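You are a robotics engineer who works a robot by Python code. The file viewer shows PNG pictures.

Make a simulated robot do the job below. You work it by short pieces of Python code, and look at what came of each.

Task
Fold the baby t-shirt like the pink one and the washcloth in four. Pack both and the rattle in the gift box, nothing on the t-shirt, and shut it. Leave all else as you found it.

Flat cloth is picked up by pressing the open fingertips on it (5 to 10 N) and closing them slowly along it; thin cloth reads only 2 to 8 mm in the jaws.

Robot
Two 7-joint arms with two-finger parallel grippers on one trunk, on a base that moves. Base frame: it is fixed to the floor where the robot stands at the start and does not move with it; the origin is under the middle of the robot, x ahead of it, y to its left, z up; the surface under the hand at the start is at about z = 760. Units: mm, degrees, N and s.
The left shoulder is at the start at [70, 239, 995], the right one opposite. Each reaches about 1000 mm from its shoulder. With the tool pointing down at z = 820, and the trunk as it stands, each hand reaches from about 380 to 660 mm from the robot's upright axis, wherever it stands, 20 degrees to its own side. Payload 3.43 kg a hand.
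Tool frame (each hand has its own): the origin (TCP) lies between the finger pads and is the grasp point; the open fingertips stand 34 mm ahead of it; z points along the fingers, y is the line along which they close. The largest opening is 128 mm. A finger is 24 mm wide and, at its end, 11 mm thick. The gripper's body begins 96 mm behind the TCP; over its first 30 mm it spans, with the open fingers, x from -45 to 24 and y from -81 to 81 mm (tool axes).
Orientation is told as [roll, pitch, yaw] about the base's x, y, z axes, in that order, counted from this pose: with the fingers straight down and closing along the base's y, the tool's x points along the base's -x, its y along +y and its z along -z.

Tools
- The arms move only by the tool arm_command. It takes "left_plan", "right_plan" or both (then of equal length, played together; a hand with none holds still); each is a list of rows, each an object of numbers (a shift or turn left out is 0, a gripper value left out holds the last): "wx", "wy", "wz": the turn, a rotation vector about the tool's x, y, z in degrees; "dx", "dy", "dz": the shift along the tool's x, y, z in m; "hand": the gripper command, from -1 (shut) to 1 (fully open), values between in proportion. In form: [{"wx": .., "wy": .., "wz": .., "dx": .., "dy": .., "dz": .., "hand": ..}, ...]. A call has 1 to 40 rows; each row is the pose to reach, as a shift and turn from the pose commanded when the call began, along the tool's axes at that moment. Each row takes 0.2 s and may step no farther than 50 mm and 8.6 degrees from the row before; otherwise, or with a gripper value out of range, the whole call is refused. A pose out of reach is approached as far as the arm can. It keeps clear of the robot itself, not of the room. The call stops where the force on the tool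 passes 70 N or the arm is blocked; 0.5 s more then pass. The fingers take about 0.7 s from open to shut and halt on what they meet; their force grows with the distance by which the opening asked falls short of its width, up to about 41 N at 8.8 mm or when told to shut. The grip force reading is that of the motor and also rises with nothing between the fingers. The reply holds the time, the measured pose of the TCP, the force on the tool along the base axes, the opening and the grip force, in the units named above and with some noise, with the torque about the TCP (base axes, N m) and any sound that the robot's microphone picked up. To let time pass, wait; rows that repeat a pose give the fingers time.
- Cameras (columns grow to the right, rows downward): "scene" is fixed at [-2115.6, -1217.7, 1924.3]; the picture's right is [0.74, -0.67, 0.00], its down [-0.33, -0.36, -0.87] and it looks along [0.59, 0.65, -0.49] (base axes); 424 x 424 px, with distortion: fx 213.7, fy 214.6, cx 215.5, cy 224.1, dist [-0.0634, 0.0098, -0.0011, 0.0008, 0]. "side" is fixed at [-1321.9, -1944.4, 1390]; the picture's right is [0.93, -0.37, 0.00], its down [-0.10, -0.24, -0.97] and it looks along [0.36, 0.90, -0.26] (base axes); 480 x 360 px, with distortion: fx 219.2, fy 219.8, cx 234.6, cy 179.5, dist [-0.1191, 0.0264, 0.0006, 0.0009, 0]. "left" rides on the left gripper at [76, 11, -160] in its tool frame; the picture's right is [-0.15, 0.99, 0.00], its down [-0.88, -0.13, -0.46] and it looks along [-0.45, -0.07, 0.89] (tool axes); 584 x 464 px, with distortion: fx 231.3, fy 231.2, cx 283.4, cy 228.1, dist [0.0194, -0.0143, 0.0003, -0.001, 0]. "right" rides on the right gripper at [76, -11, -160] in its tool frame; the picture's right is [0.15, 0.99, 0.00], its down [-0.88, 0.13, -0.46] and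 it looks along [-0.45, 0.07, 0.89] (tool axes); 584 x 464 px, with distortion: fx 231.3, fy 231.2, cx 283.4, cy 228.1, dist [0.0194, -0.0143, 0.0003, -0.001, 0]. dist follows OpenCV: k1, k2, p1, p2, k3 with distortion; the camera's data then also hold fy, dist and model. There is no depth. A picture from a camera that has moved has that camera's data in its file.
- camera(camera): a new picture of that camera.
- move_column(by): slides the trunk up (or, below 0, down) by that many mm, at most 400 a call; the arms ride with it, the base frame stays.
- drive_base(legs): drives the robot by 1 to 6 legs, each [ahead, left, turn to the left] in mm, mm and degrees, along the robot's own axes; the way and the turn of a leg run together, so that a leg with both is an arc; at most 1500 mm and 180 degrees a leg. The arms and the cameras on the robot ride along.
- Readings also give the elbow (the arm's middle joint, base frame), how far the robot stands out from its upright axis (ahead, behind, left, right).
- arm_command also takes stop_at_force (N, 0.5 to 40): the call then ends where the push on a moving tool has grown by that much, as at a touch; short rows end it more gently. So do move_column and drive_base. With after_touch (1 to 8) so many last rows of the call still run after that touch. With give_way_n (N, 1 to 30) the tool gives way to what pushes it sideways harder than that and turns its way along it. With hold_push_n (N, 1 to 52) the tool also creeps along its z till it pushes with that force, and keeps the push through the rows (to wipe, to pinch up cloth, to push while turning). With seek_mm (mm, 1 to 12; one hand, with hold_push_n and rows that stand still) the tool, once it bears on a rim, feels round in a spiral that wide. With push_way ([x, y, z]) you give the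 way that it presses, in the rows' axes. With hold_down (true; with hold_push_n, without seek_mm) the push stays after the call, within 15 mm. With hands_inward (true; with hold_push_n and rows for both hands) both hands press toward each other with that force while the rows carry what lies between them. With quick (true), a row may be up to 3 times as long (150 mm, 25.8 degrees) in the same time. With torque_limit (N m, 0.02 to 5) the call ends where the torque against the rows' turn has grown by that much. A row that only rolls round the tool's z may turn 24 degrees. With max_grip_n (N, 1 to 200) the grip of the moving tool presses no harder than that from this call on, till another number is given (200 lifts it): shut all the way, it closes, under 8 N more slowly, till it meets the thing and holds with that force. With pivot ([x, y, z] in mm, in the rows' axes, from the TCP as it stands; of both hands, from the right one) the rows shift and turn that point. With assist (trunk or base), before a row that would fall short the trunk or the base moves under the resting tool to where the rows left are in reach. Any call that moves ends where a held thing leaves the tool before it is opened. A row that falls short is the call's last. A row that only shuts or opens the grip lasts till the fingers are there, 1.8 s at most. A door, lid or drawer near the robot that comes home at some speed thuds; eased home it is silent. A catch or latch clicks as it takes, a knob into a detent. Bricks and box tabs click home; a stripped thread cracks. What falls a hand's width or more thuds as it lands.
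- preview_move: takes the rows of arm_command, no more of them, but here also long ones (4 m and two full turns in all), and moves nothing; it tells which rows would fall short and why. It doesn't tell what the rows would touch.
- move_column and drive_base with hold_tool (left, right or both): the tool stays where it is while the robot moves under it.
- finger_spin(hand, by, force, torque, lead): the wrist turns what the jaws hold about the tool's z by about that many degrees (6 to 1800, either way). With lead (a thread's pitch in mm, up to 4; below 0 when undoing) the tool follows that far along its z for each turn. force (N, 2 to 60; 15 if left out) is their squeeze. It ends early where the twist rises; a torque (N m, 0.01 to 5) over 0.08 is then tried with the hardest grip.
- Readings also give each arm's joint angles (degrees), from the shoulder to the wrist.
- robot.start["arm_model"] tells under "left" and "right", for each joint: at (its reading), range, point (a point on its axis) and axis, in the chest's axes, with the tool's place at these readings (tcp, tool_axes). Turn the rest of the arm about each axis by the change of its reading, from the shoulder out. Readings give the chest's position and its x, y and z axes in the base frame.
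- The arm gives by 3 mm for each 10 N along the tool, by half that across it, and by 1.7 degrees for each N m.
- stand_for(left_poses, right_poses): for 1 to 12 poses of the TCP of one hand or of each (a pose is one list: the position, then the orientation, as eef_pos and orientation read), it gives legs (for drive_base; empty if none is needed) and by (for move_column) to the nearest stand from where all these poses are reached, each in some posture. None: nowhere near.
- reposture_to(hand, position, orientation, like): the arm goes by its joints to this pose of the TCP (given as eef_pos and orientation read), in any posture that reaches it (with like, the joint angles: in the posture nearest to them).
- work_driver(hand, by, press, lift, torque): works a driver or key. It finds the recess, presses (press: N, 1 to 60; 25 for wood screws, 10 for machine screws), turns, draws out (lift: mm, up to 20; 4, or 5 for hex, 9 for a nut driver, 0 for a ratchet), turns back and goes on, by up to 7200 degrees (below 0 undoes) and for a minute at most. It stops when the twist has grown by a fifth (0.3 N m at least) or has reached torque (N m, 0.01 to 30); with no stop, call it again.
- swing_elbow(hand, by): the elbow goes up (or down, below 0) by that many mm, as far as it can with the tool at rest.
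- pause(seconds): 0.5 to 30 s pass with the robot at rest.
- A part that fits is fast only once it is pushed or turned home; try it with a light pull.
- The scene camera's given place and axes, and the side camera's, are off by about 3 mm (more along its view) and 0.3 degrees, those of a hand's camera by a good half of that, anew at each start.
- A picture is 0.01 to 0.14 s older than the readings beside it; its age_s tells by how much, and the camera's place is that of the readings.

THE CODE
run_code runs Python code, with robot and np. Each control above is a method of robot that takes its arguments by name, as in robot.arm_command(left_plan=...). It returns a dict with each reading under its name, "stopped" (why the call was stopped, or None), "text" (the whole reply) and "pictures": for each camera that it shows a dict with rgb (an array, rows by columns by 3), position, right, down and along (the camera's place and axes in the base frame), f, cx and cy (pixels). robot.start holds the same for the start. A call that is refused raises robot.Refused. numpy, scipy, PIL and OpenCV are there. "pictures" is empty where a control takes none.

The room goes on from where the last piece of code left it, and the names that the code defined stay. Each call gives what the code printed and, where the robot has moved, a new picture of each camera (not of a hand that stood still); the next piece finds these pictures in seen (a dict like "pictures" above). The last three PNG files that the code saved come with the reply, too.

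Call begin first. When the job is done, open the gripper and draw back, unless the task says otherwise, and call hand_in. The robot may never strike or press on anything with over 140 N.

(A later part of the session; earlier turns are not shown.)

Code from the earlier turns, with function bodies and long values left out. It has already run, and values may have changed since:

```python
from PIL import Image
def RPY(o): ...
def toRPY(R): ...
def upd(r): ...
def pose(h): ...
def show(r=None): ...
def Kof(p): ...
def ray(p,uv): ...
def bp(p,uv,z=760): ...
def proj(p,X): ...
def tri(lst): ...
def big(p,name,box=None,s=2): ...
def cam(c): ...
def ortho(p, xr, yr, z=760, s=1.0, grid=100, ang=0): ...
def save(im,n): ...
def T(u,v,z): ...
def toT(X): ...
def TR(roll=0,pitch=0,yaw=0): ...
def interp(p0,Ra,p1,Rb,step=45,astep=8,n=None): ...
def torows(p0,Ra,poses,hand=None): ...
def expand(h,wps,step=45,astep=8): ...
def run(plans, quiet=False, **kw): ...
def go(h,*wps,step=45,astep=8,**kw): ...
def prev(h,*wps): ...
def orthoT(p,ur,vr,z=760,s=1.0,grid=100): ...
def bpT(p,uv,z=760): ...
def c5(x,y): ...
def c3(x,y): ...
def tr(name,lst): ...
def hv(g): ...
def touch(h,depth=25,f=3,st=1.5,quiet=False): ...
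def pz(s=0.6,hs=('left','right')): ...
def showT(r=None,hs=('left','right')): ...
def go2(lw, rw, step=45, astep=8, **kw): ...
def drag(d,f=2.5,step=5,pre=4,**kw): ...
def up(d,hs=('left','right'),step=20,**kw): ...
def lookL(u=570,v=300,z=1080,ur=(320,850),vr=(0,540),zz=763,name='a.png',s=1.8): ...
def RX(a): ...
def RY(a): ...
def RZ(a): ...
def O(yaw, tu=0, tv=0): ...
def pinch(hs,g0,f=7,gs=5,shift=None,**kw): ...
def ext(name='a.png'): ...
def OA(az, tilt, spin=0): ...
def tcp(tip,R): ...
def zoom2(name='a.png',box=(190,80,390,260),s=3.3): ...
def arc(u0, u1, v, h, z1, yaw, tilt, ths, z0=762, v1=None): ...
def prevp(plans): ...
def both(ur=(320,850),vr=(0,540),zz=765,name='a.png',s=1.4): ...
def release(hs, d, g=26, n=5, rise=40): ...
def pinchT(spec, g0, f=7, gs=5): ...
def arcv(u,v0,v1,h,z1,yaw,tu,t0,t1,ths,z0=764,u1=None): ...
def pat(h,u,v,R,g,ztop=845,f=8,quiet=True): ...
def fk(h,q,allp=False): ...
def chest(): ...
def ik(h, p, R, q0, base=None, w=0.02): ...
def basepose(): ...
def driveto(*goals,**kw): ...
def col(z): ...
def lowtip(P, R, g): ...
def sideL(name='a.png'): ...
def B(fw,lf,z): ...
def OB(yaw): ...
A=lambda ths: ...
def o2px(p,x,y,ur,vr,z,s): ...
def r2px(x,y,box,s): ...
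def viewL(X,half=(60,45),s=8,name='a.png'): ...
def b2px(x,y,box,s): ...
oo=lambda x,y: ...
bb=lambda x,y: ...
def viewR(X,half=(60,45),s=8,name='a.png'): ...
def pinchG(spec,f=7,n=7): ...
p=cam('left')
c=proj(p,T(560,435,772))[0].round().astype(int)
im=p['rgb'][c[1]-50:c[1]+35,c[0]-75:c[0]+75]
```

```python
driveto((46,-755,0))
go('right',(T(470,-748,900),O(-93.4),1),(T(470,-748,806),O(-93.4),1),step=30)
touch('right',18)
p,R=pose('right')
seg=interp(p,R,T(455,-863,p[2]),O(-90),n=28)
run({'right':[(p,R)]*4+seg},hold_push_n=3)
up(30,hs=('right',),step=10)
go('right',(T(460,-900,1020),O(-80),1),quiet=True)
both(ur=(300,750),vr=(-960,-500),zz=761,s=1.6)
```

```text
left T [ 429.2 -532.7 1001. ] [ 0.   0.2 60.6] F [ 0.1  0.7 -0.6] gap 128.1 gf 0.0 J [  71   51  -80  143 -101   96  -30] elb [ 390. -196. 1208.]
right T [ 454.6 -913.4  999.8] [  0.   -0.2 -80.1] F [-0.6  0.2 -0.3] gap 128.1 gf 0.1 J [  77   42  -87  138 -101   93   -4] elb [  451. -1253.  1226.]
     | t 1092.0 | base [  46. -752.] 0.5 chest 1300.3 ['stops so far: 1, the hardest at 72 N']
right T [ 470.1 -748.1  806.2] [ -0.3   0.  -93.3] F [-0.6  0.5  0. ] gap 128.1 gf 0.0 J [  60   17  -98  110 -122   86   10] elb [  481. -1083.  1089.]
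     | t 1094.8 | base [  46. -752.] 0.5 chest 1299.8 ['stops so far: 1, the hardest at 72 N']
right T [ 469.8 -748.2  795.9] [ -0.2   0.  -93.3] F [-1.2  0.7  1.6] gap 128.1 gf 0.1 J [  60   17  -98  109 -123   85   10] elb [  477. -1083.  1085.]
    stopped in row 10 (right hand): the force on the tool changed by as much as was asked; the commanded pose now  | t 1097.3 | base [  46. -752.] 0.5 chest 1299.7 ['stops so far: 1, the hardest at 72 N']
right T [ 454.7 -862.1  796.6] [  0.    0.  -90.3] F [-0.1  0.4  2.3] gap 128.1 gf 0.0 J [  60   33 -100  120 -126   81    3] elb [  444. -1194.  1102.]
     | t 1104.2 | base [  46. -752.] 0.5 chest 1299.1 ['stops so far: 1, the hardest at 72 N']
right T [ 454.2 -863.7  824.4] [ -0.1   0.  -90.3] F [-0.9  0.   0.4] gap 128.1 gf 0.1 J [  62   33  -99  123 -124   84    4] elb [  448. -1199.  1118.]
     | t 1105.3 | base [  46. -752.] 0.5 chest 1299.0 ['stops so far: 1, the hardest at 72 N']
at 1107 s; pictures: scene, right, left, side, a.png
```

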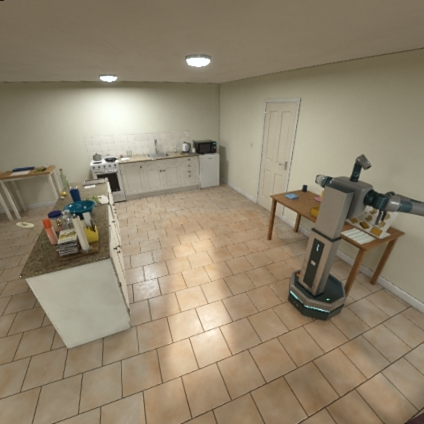

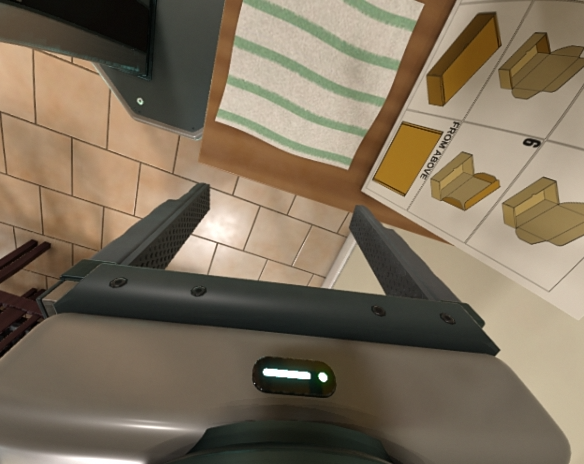

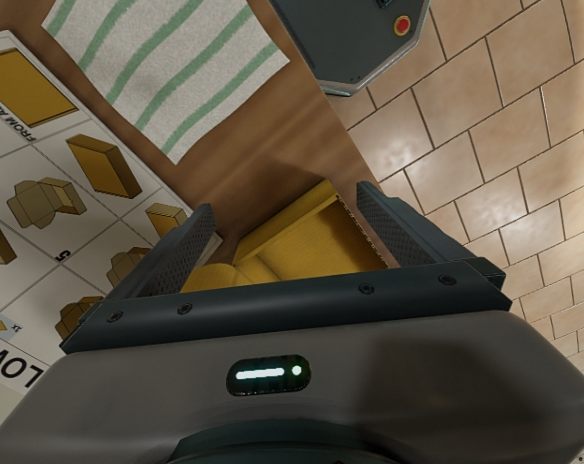

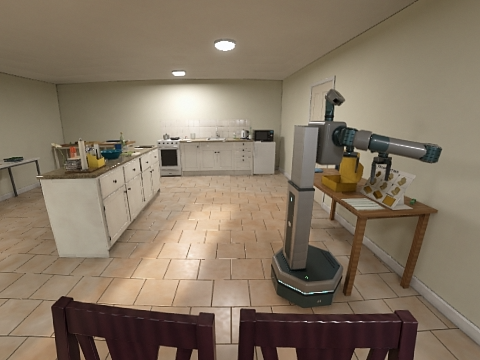

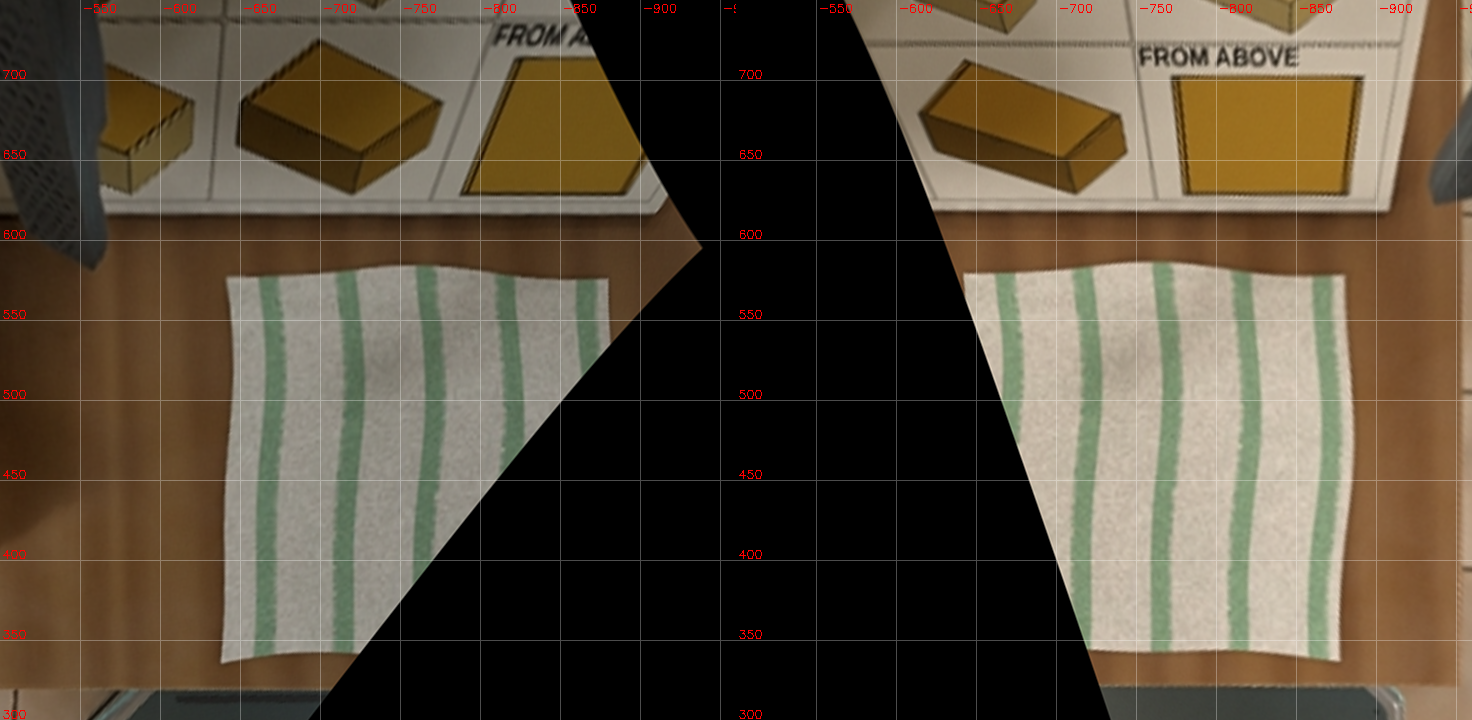

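```python
go('left',(T(420,-560,1000),O(0),hv(32)),(T(370,-620,900),O(0),hv(32)),(T(353,-647,830),O(0),hv(32)))
go('right',(T(520,-880,980),O(-135),hv(32)),(T(560,-850,940),O(-180),hv(32)),(T(562,-700,880),O(-180),hv(32)),(T(562,-650,830),O(-180),hv(32)))
both(ur=(300,650),vr=(-850,-550),zz=761,s=2.2)
```

```text
left T [ 351.6 -646.5  829.8] [ 0.1  0.  -0.1] F [ 0.2  0.5 -0.5] gap 31.9 gf 0.0 J [  54   31 -100  136 -132   94  -74] elb [ 418. -319. 1067.]
     | t 1110.4 | base [  46. -752.] 0.5 chest 1297.2 ['stops so far: 1, the hardest at 72 N']
right T [ 561.2 -649.8  829.6] [   0.2    0.  -179.8] F [0.5 0.6 0.6] gap 32.1 gf 0.1 J [  63    3  -91   87 -117   86   85] elb [ 500. -980. 1104.]
     | t 1114.8 | base [  46. -752.] 0.5 chest 1299.7 ['stops so far: 1, the hardest at 72 N']
at 1115 s; pictures: scene, right, left, side, a.png
```

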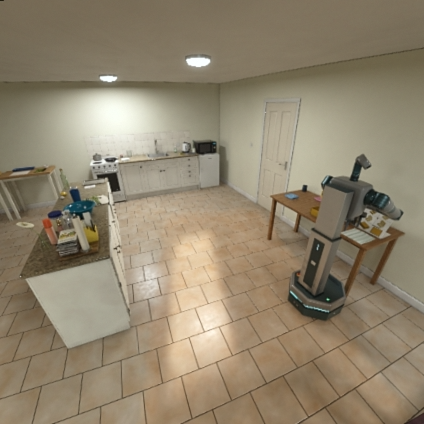

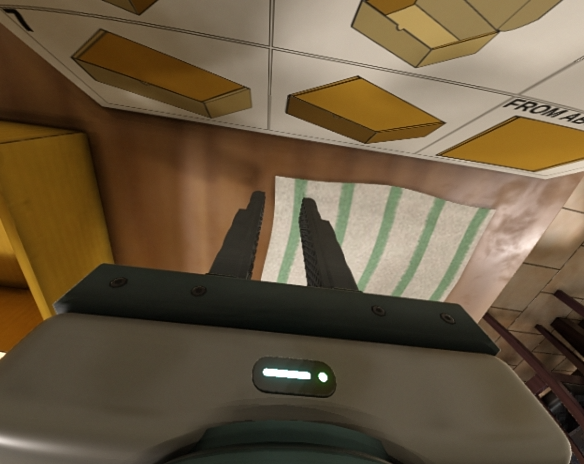

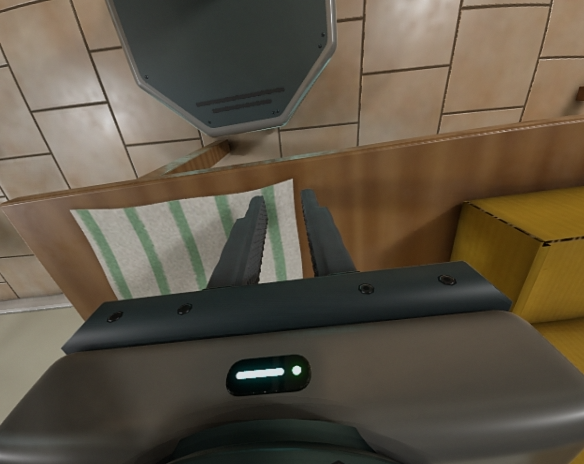

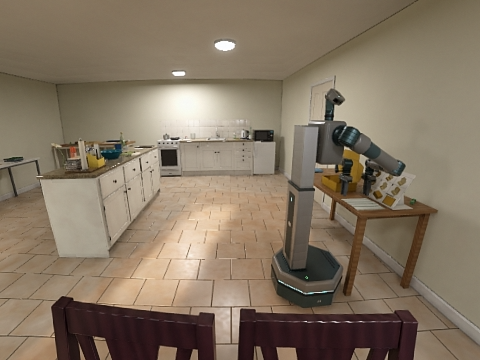

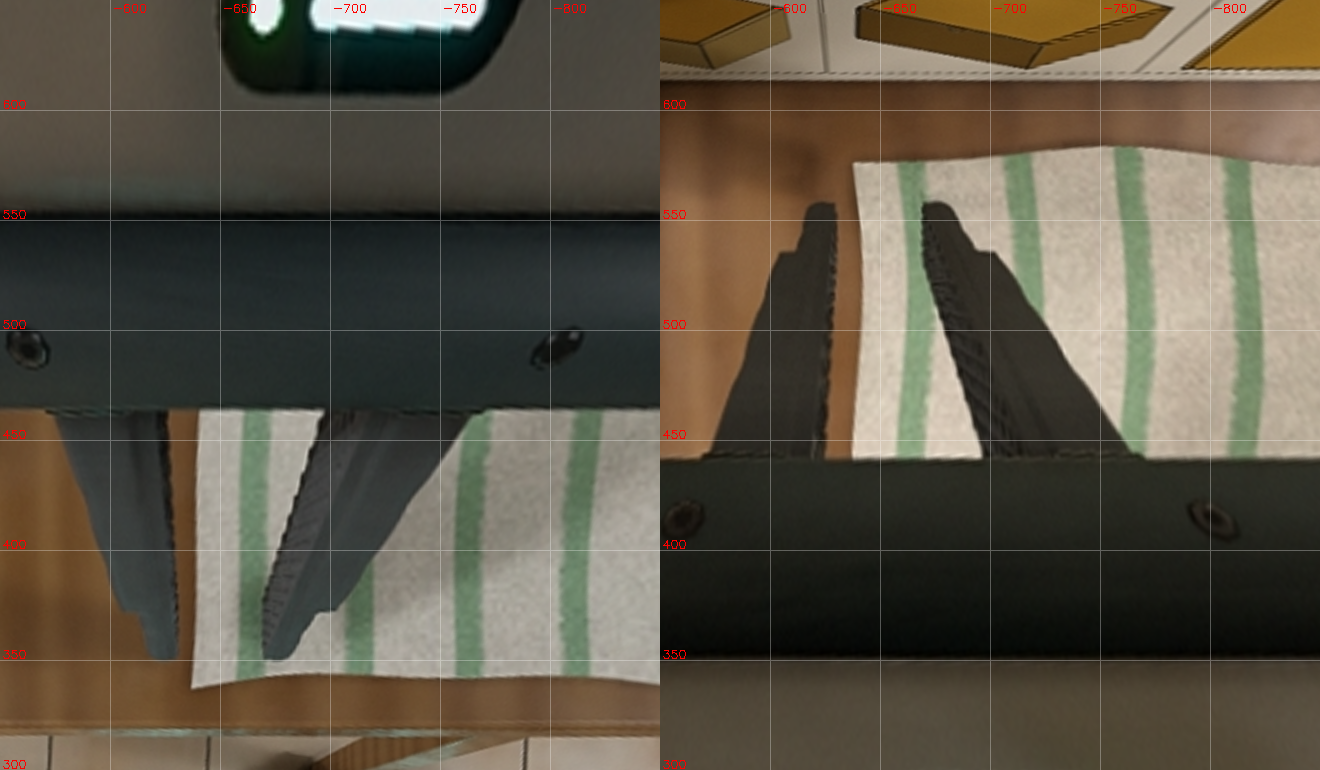

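```python
go2([(T(355,-645,803),O(0))],[(T(560,-647,803),O(-180))],step=14,quiet=True)
touch('left',16);touch('right',16)
pinch(['left','right'],32,shift={'left':T(0,-14,0),'right':T(0,-14,0)})
up(14,step=6)
zoom2(box=(190,110,390,290))
```

```text
left T [ 356.5 -646.4  795.4] [-0.1  0.1 -0. ] F [-0.7 -0.3  0.9] gap 31.9 gf 0.0 J [  52   32 -102  132 -136   90  -77] elb [ 406. -315. 1061.]
    stopped in row 8 (left hand): the force on the tool changed by as much as was asked; the commanded pose now li | t 1117.9 | base [  46. -752.] 0.5 chest 1299.6 ['stops so far: 1, the hardest at 72 N']
right T [ 561.6 -647.3  795.5] [  0.3   0.  179.8] F [-0.1  0.2  1. ] gap 32.1 gf 0.1 J [  60    2  -92   83 -119   84   84] elb [ 489. -975. 1089.]
    stopped in row 8 (right hand): the force on the tool changed by as much as was asked; the commanded pose now l | t 1120.0 | base [  46. -752.] 0.5 chest 1299.6 ['stops so far: 1, the hardest at 72 N']
left T [ 354.2 -659.8  794.9] [-0.1 -0.2 -0.2] F [0.2 2.5 6.3] gap 2.2 gf 41.0 J [  51   30 -102  131 -136   90  -76] elb [ 413. -326. 1053.]
right T [ 559.2 -660.   795.6] [  0.1   0.1 179.7] F [-0.4  0.6  8.7] gap 2.2 gf 41.5 J [  60    4  -92   85 -120   84   84] elb [ 491. -987. 1087.]
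     | t 1123.5 | base [  46. -752.] 0.5 chest 1300.4 ['stops so far: 1, the hardest at 72 N']
left T [ 355.  -659.   807.3] [-0.2 -0.2 -0.1] F [-0.7  0.1 -0.1] gap 2.2 gf 40.7 J [  52   30 -101  132 -135   92  -75] elb [ 415. -330. 1056.]
right T [ 561.1 -660.2  805.8] [  0.4   0.  179.8] F [-0.7  0.4  0.8] gap 2.2 gf 41.2 J [  61    4  -92   86 -119   85   84] elb [ 492. -988. 1092.]
     | t 1124.5 | base [  46. -752.] 0.5 chest 1299.3 ['stops so far: 1, the hardest at 72 N']
at 1125 s; pictures: scene, right, left, side, a.png
```

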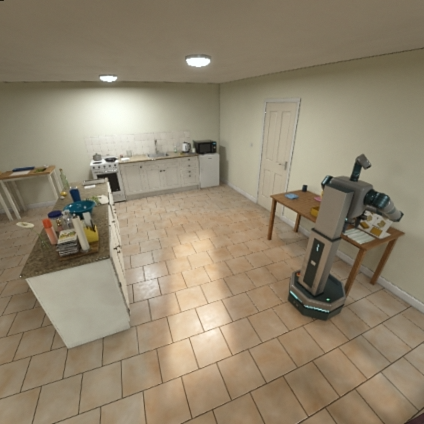

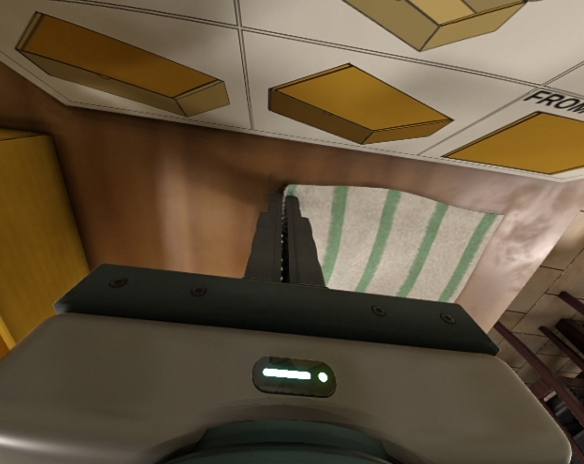

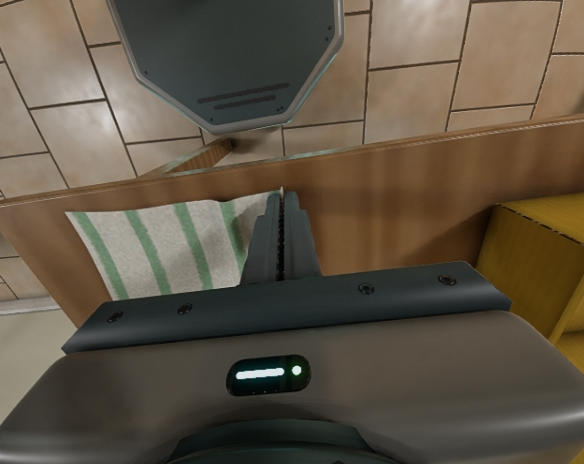

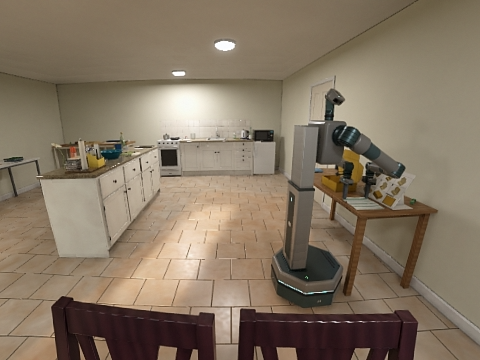

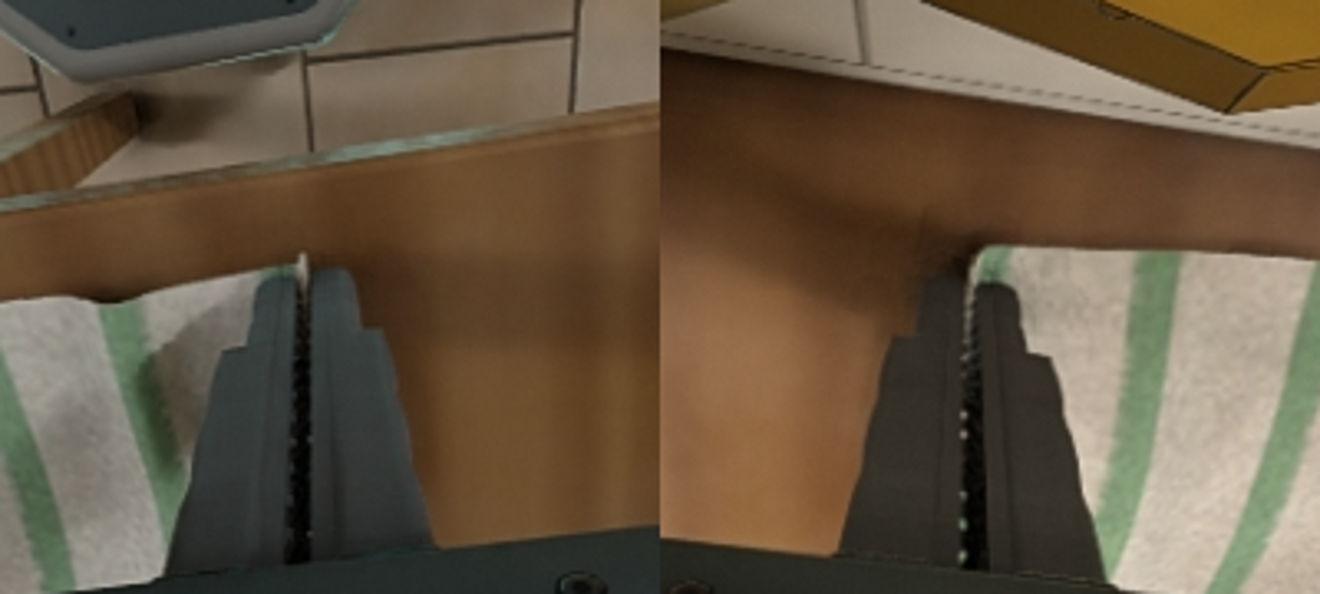

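```python
ths=np.arange(6,181,6)
L=arcv(355,-659,-854,80,773,0,0,0,30,ths,z0=766)
Rr=arcv(561,-660,-855,80,773,-180,0,0,30,ths,z0=766)
r=robot.preview_move(left_plan=torows(*pose('left'),L),right_plan=torows(*pose('right'),Rr));print(r['text'])
if 'every row' in r['text']:
    run({'left':L,'right':Rr})
    both(ur=(300,650),vr=(-950,-650),zz=763,s=2.2)
```

```text
every row is in reach
left T [ 355.5 -872.7  802.3] [30.1  0.3  0. ] F [ 0.9 -0.1  0.8] gap 2.2 gf 41.4 J [  64  -20 -116   86 -102  101  -66] elb [ 463. -690. 1118.]
right T [ 559.3 -870.8  802. ] [-30.1   0.1 180. ] F [0.  0.3 0.3] gap 1.9 gf 41.1 J [  49   44  -80  104 -106   54   54] elb [  376. -1263.  1088.]
     | t 1132.0 | base [  46. -752.] 0.5 chest 1300.9 ['stops so far: 1, the hardest at 72 N']
at 1132 s; pictures: scene, right, left, side, a.png
```

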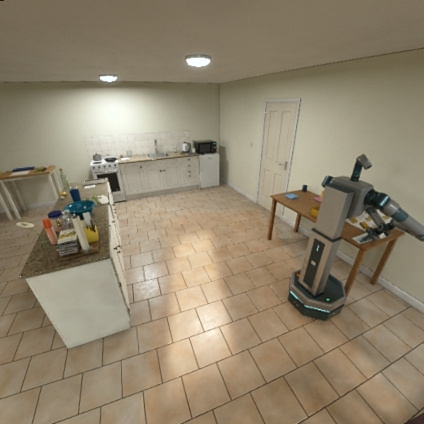

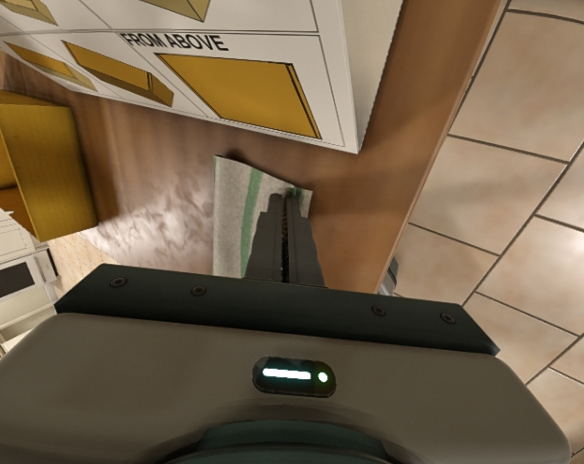

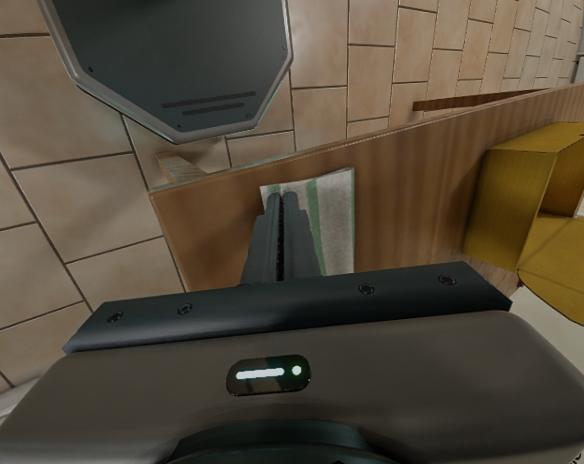

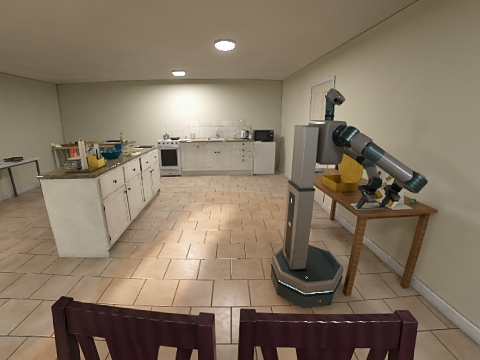

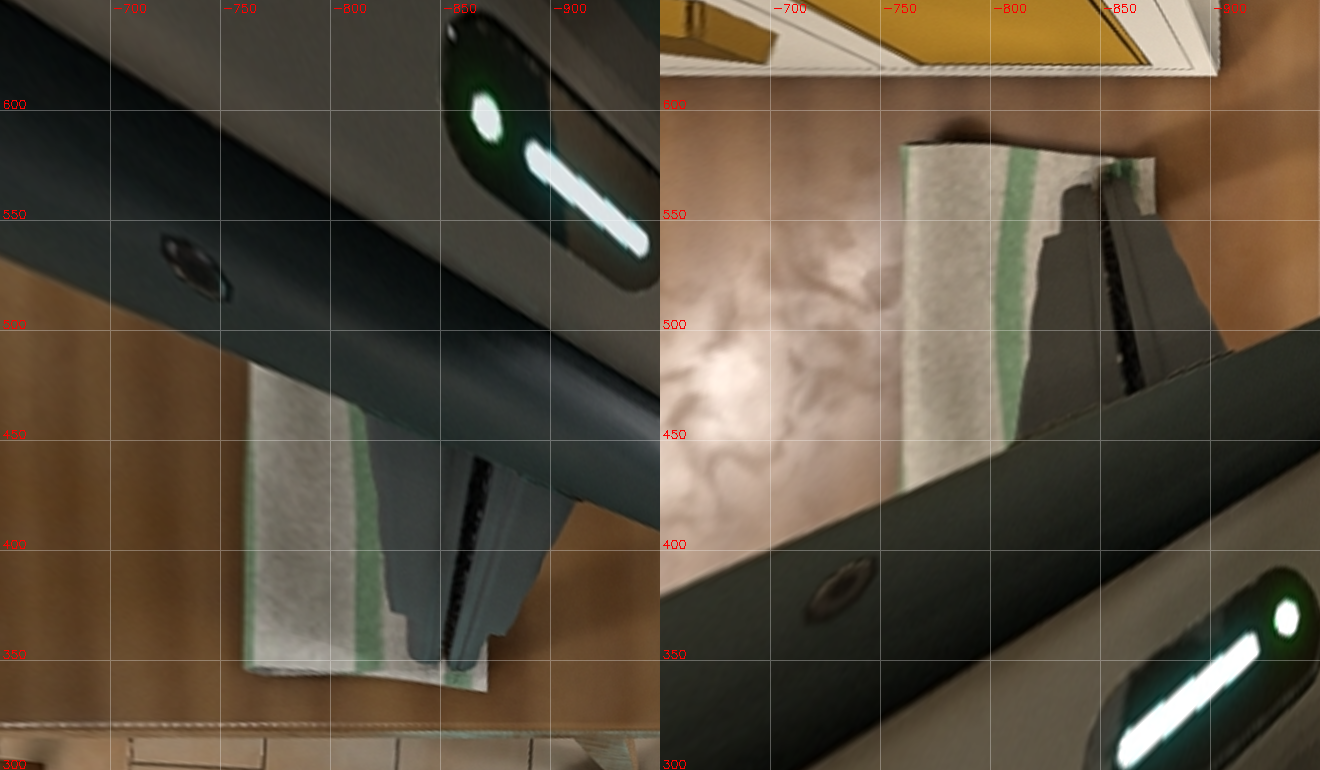

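```python
release(['left','right'],T(0,-20,0),g=22,n=5)
go2([(T(370,-800,930),O(0,0,10))],[(T(560,-900,950),O(-180,0,10))],quiet=True)
go('left',(T(410,-620,980),O(45),1),quiet=True)
go('right',(T(500,-920,1000),O(-135),1),(T(460,-920,1000),O(-90),1),quiet=True)
both(ur=(300,650),vr=(-950,-650),zz=763,s=2.2)
```

```text
left T [ 356.7 -894.   847.5] [30.1  0.4  0. ] F [ 0.1 -0.1  0.3] gap 22.2 gf 0.2 J [  67  -23 -112   86  -98  104  -65] elb [ 464. -703. 1144.]
right T [ 558.5 -896.4  848. ] [-30.1   0.1 180. ] F [-0.4  0.3 -0.9] gap 22.0 gf 0.0 J [  52   48  -78  109 -102   57   55] elb [  366. -1287.  1113.]
     | t 1135.1 | base [  46. -752.] 0.5 chest 1300.9 ['stops so far: 1, the hardest at 72 N']
at 1143 s; pictures: scene, right, left, side, a.png
```

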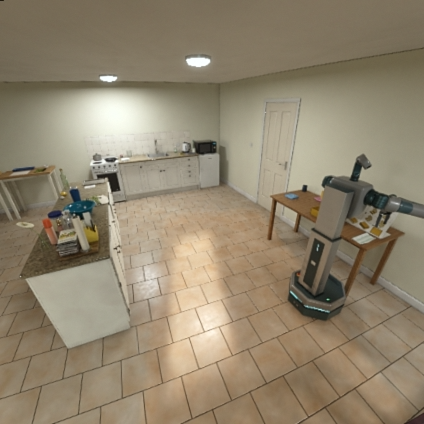

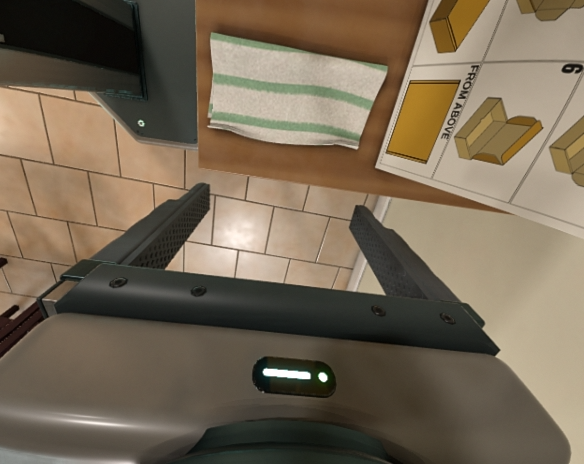

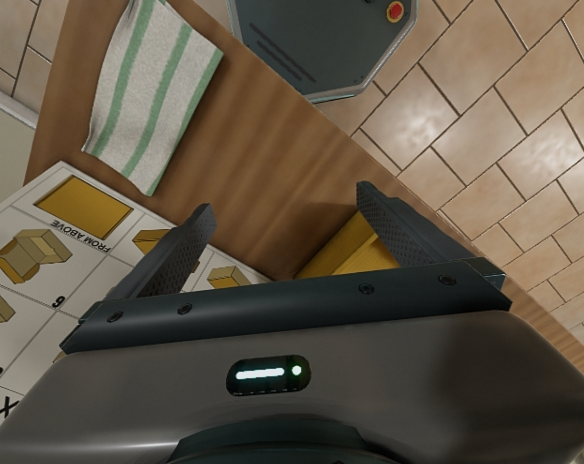

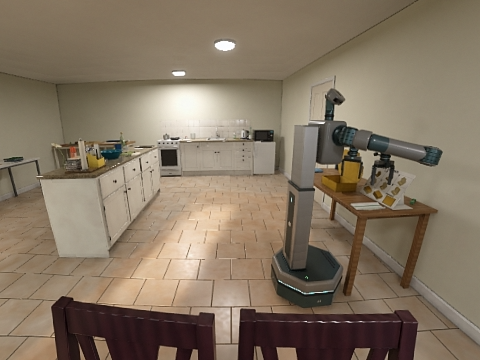

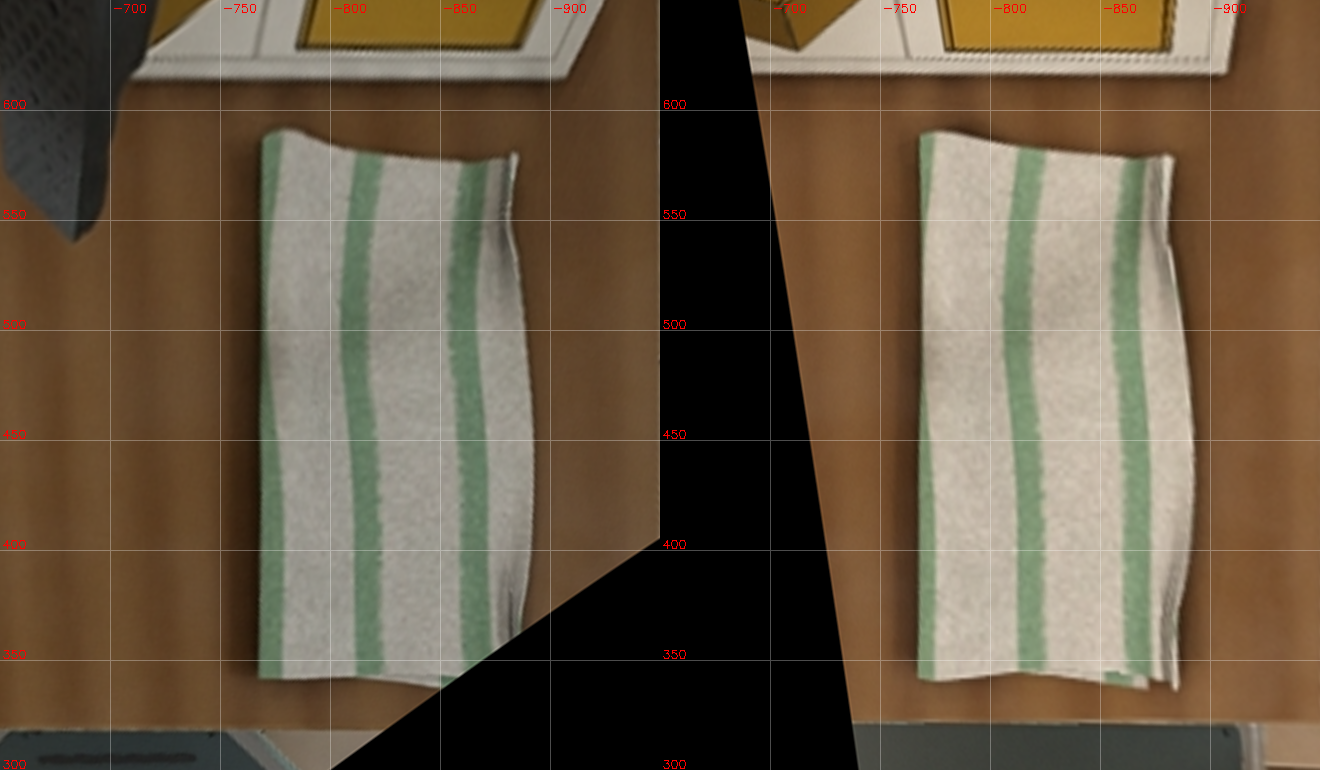

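```python
go('right',(T(460,-930,900),O(-45,0,20),1),(T(450,-930,850),O(-10,0,30),1))
p=cam('right')
save(orthoT(p,(300,650),(-950,-700),z=763,s=2.4,grid=50),'a.png')
```

```text
right T [ 449.8 -931.7  850.2] [29.5  5.2 -8.7] F [ 0.4 -0.2 -1. ] gap 127.8 gf 0.1 J [  61   59 -100  126 -112   44 -102] elb [  334. -1343.  1178.]
     | t 1145.6 | base [  46. -752.] 0.5 chest 1300.7 ['stops so far: 1, the hardest at 72 N']
at 1146 s; pictures: scene, right, side, a.png
```

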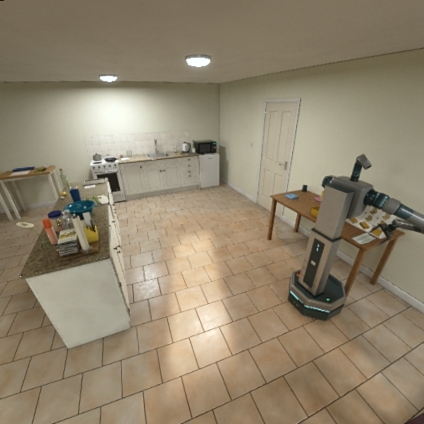

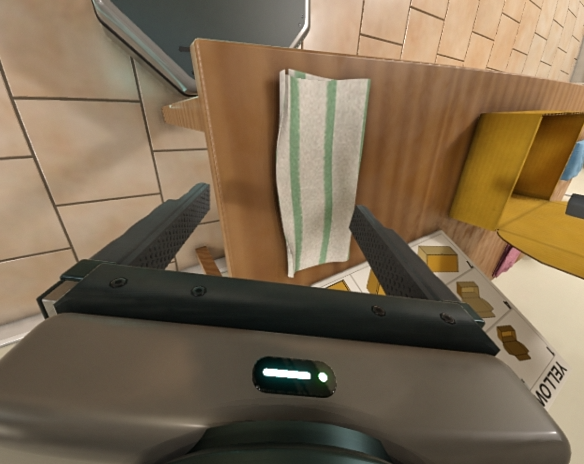

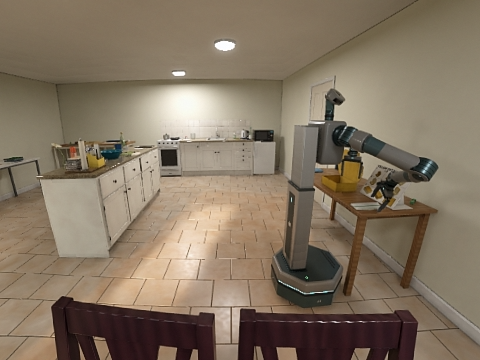

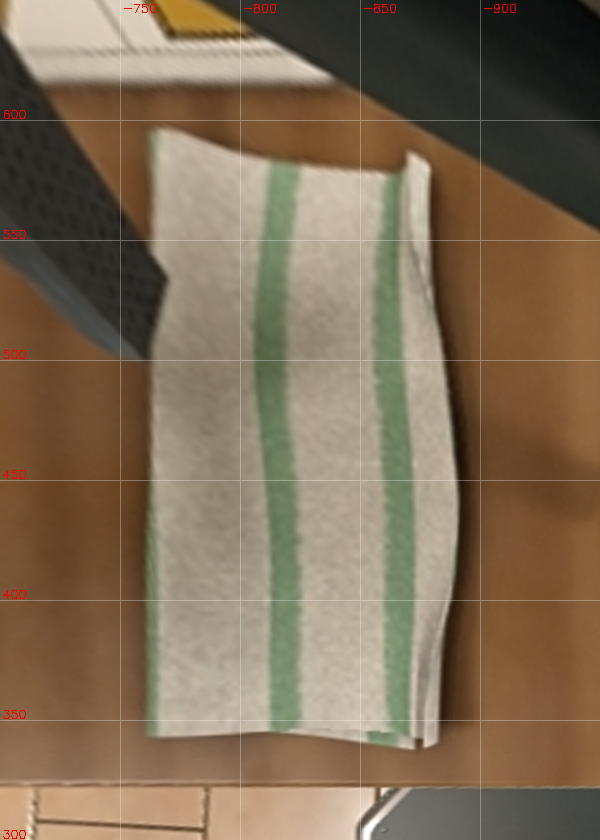

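```python
go('right',(T(480,-920,930),O(-60),hv(28)),(T(540,-900,930),O(-130),hv(28)),(T(562,-879,880),O(-180),hv(28)),(T(562,-879,825),O(-180),hv(28)),quiet=True)
go('left',(T(390,-700,950),O(0),hv(28)),(T(356,-881,880),O(0),hv(28)),(T(356,-881,825),O(0),hv(28)),quiet=True)
go2([(T(356,-881,808),O(0))],[(T(562,-879,808),O(-180))],step=9)
zoom2(box=(230,140,340,230),s=6)
```

```text
left T [ 355.4 -879.   809. ] [-0.1  0.1  0.1] F [-0.9 -0.4 -0.4] gap 27.8 gf 0.1 J [  63   -4 -109  108 -121   84  -62] elb [ 486. -574. 1098.]
right T [ 562.8 -880.2  808.5] [  0.   -0.1 179.8] F [ 0.8 -0.4  0.3] gap 27.8 gf 0.1 J [  54   32  -82  105 -122   87   72] elb [  428. -1188.  1081.]
     | t 1155.5 | base [  46. -752.] 0.5 chest 1301.9 ['stops so far: 1, the hardest at 72 N']
at 1156 s; pictures: scene, right, left, side, a.png
```

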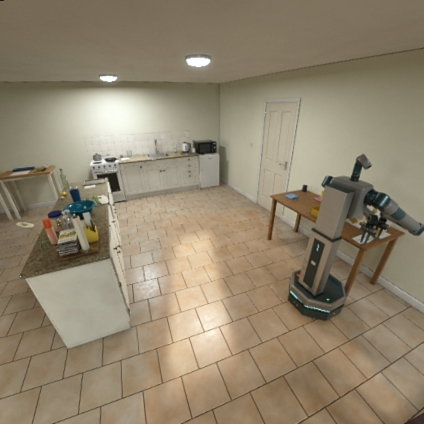

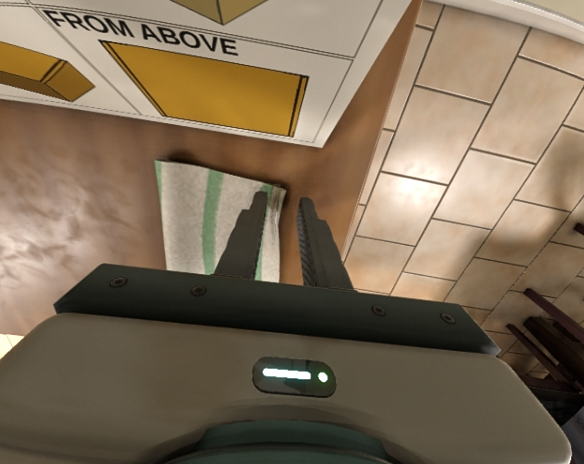

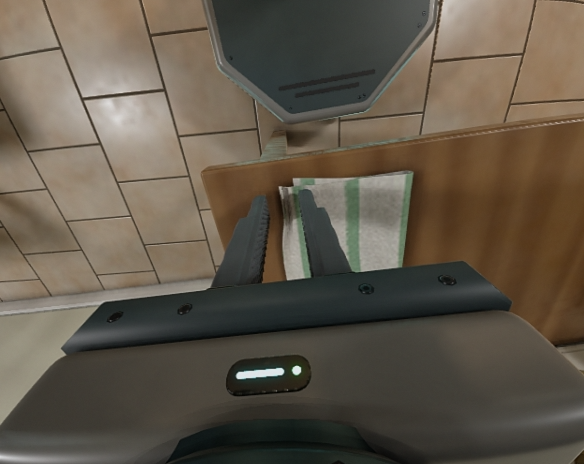

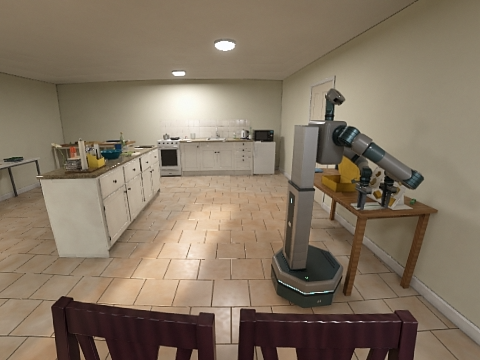

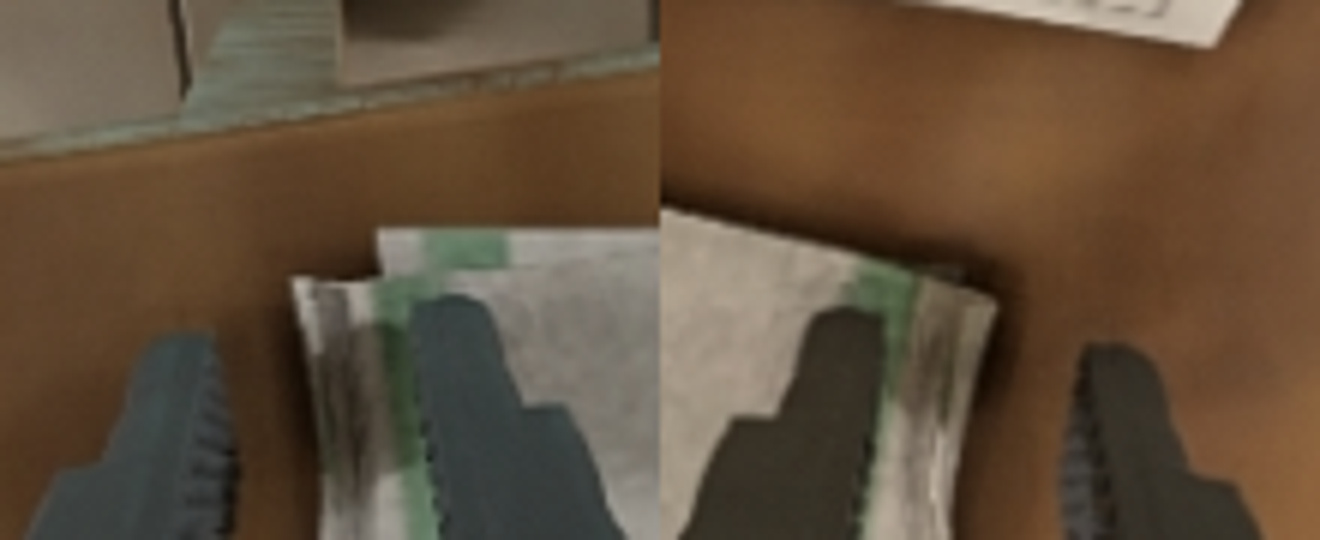

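```python
go2([(T(355,-879,798.5),O(0))],[(T(562,-879.5,798.5),O(-180))],step=4)
run({h:[(pose(h)[0],pose(h)[1],hv(g)) for g in (22,16,10,5)]+[(pose(h)[0],pose(h)[1],-1)]*5 for h in ('left','right')})
run({h:expand(h,[(pose(h)[0]+T(0,8,22),None)],5) for h in ('left','right')})
zoom2(box=(200,110,370,240),s=4)
```

```text
left T [ 355.2 -879.   798.5] [-0.1  0.1  0.1] F [-0.1  0.7 -0.8] gap 27.8 gf 0.1 J [  62   -4 -110  108 -122   83  -62] elb [ 483. -572. 1093.]
right T [ 561.  -878.5  797.2] [   0.2    0.3 -179.5] F [-0.1  0.2  0.3] gap 27.8 gf 0.0 J [  54   32  -83  105 -123   86   72] elb [  429. -1186.  1078.]
     | t 1156.7 | base [  46. -752.] 0.5 chest 1301.9 ['stops so far: 1, the hardest at 72 N']
left T [ 355.9 -879.3  798.4] [0.4 0.1 0.1] F [0.  0.5 0.5] gap 1.6 gf 41.5 J [  62   -4 -110  107 -122   84  -62] elb [ 486. -572. 1090.]
right T [ 561.  -878.9  797.6] [   0.1    0.1 -179.6] F [ 0.4  0.  -0.2] gap 1.3 gf 40.8 J [  54   32  -82  104 -123   86   72] elb [  429. -1186.  1078.]
     | t 1159.8 | base [  46. -752.] 0.5 chest 1301.9 ['stops so far: 1, the hardest at 72 N']
left T [ 355.4 -871.2  820.1] [0.4 0.1 0.1] F [-0.9 -0.3  0.3] gap 1.6 gf 41.0 J [  64   -4 -108  111 -120   85  -60] elb [ 492. -565. 1107.]
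right T [ 560.6 -871.1  820.3] [   0.     0.1 -179.6] F [-0.8  0.5 -0.6] gap 1.3 gf 41.6 J [  55   31  -82  106 -122   88   73] elb [  436. -1188.  1085.]
     | t 1161.5 | base [  46. -752.] 0.5 chest 1301.9 ['stops so far: 1, the hardest at 72 N']
at 1161 s; pictures: scene, right, left, side, a.png
```

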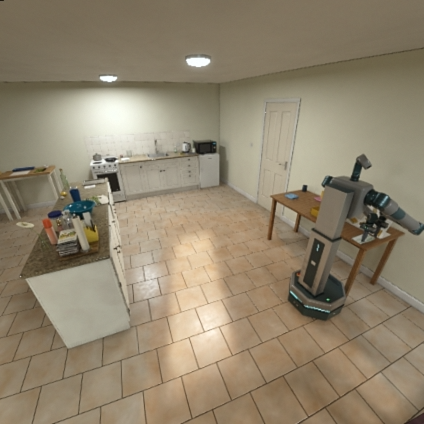

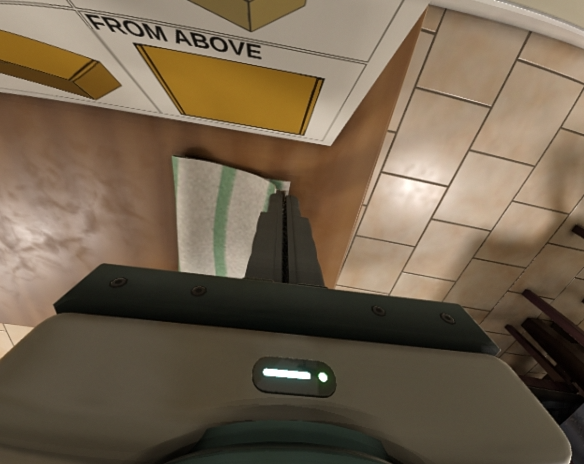

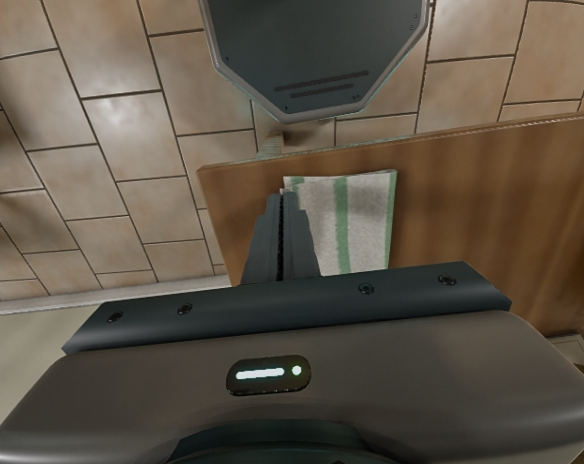

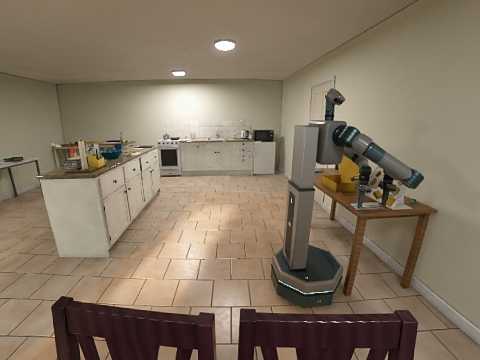

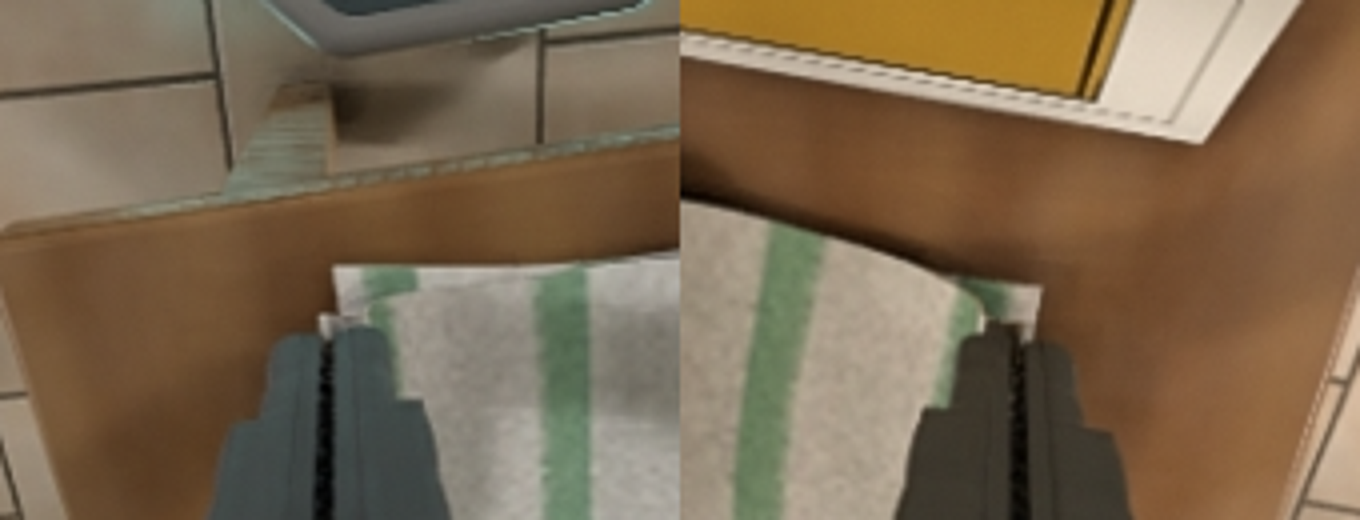

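```python
def pth(u,yaw,ve):
    out=[]
    for th in list(np.arange(160,89,-10))+list(np.arange(100,171,10)):
        t=np.radians(th); back=len(out)>7
        r=103 if not back else 103-(0)
        tilt=35*(th-90)/90 if back else 0
        R=O(yaw,0,tilt)
        out.append((tcp(T(u,-759+abs(ve+759)*np.cos(t),765+92*np.sin(t)),R),R,-1))
    R=O(yaw,0,35)
    out.append((tcp(T(u,ve,772),R),R,-1))
    return out
L=pth(354,0,-862);Rr=pth(562,-180,-864)
r=robot.preview_move(left_plan=torows(*pose('left'),L),right_plan=torows(*pose('right'),Rr));print(r['text'])
if 'every row' in r['text']:
    run({'left':L,'right':Rr})
    both(ur=(300,650),vr=(-950,-650),zz=763,s=2.2)
```

```text
left hand would fall short: row 17 (row 17: the arm would meet the robot's body; short by 6.0 mm and 2.0 degrees; the last pose is in reach with the trunk moved by -50.0 mm; with assist the robot looks for a place from which the rows are in reach)
at 1161 s; pictures: scene, side
```

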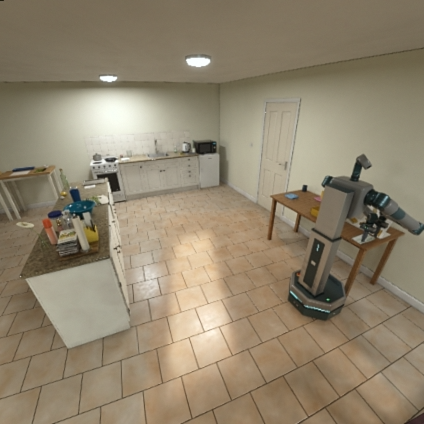

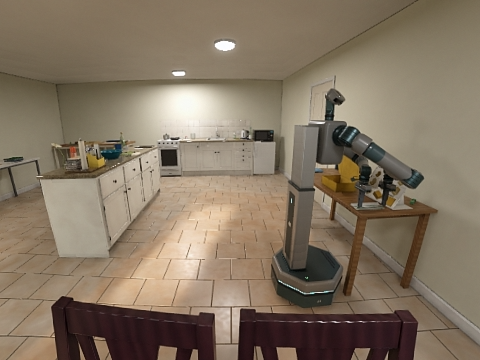

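```python
def pth(u,yaw,ve,tl):
    out=[]
    for th in list(np.arange(160,89,-10))+list(np.arange(100,171,10)):
        t=np.radians(th); back=len(out)>7
        R=O(yaw,0,tl*(th-90)/90 if back else 0)
        out.append((tcp(T(u,-759+abs(ve+759)*np.cos(t),765+92*np.sin(t)),R),R,-1))
    R=O(yaw,0,tl)
    out.append((tcp(T(u,ve,771),R),R,-1))
    return out
L=pth(354,0,-862,26);Rr=pth(562,-180,-864,30)
r=robot.preview_move(left_plan=torows(*pose('left'),L),right_plan=torows(*pose('right'),Rr));print(r['text'])
if 'every row' in r['text']:
    run({'left':L,'right':Rr})
    both(ur=(300,650),vr=(-950,-650),zz=763,s=2.2)
```

```text
every row is in reach
left T [ 354.3 -878.2  801.3] [25.6 -0.2 -0.1] F [ 1.2 -0.1  0.4] gap 1.6 gf 41.2 J [  64  -19 -114   89 -105   99  -65] elb [ 465. -675. 1114.]
right T [ 562.9 -881.1  799.9] [-29.9   0.2 179.8] F [ 0.   0.5 -0.4] gap 1.3 gf 41.0 J [  42   43  -70  104 -108   59   51] elb [  356. -1261.  1065.]
     | t 1165.5 | base [  46. -752.] 0.5 chest 1302.1 ['stops so far: 1, the hardest at 72 N']
at 1165 s; pictures: scene, right, left, side, a.png
```

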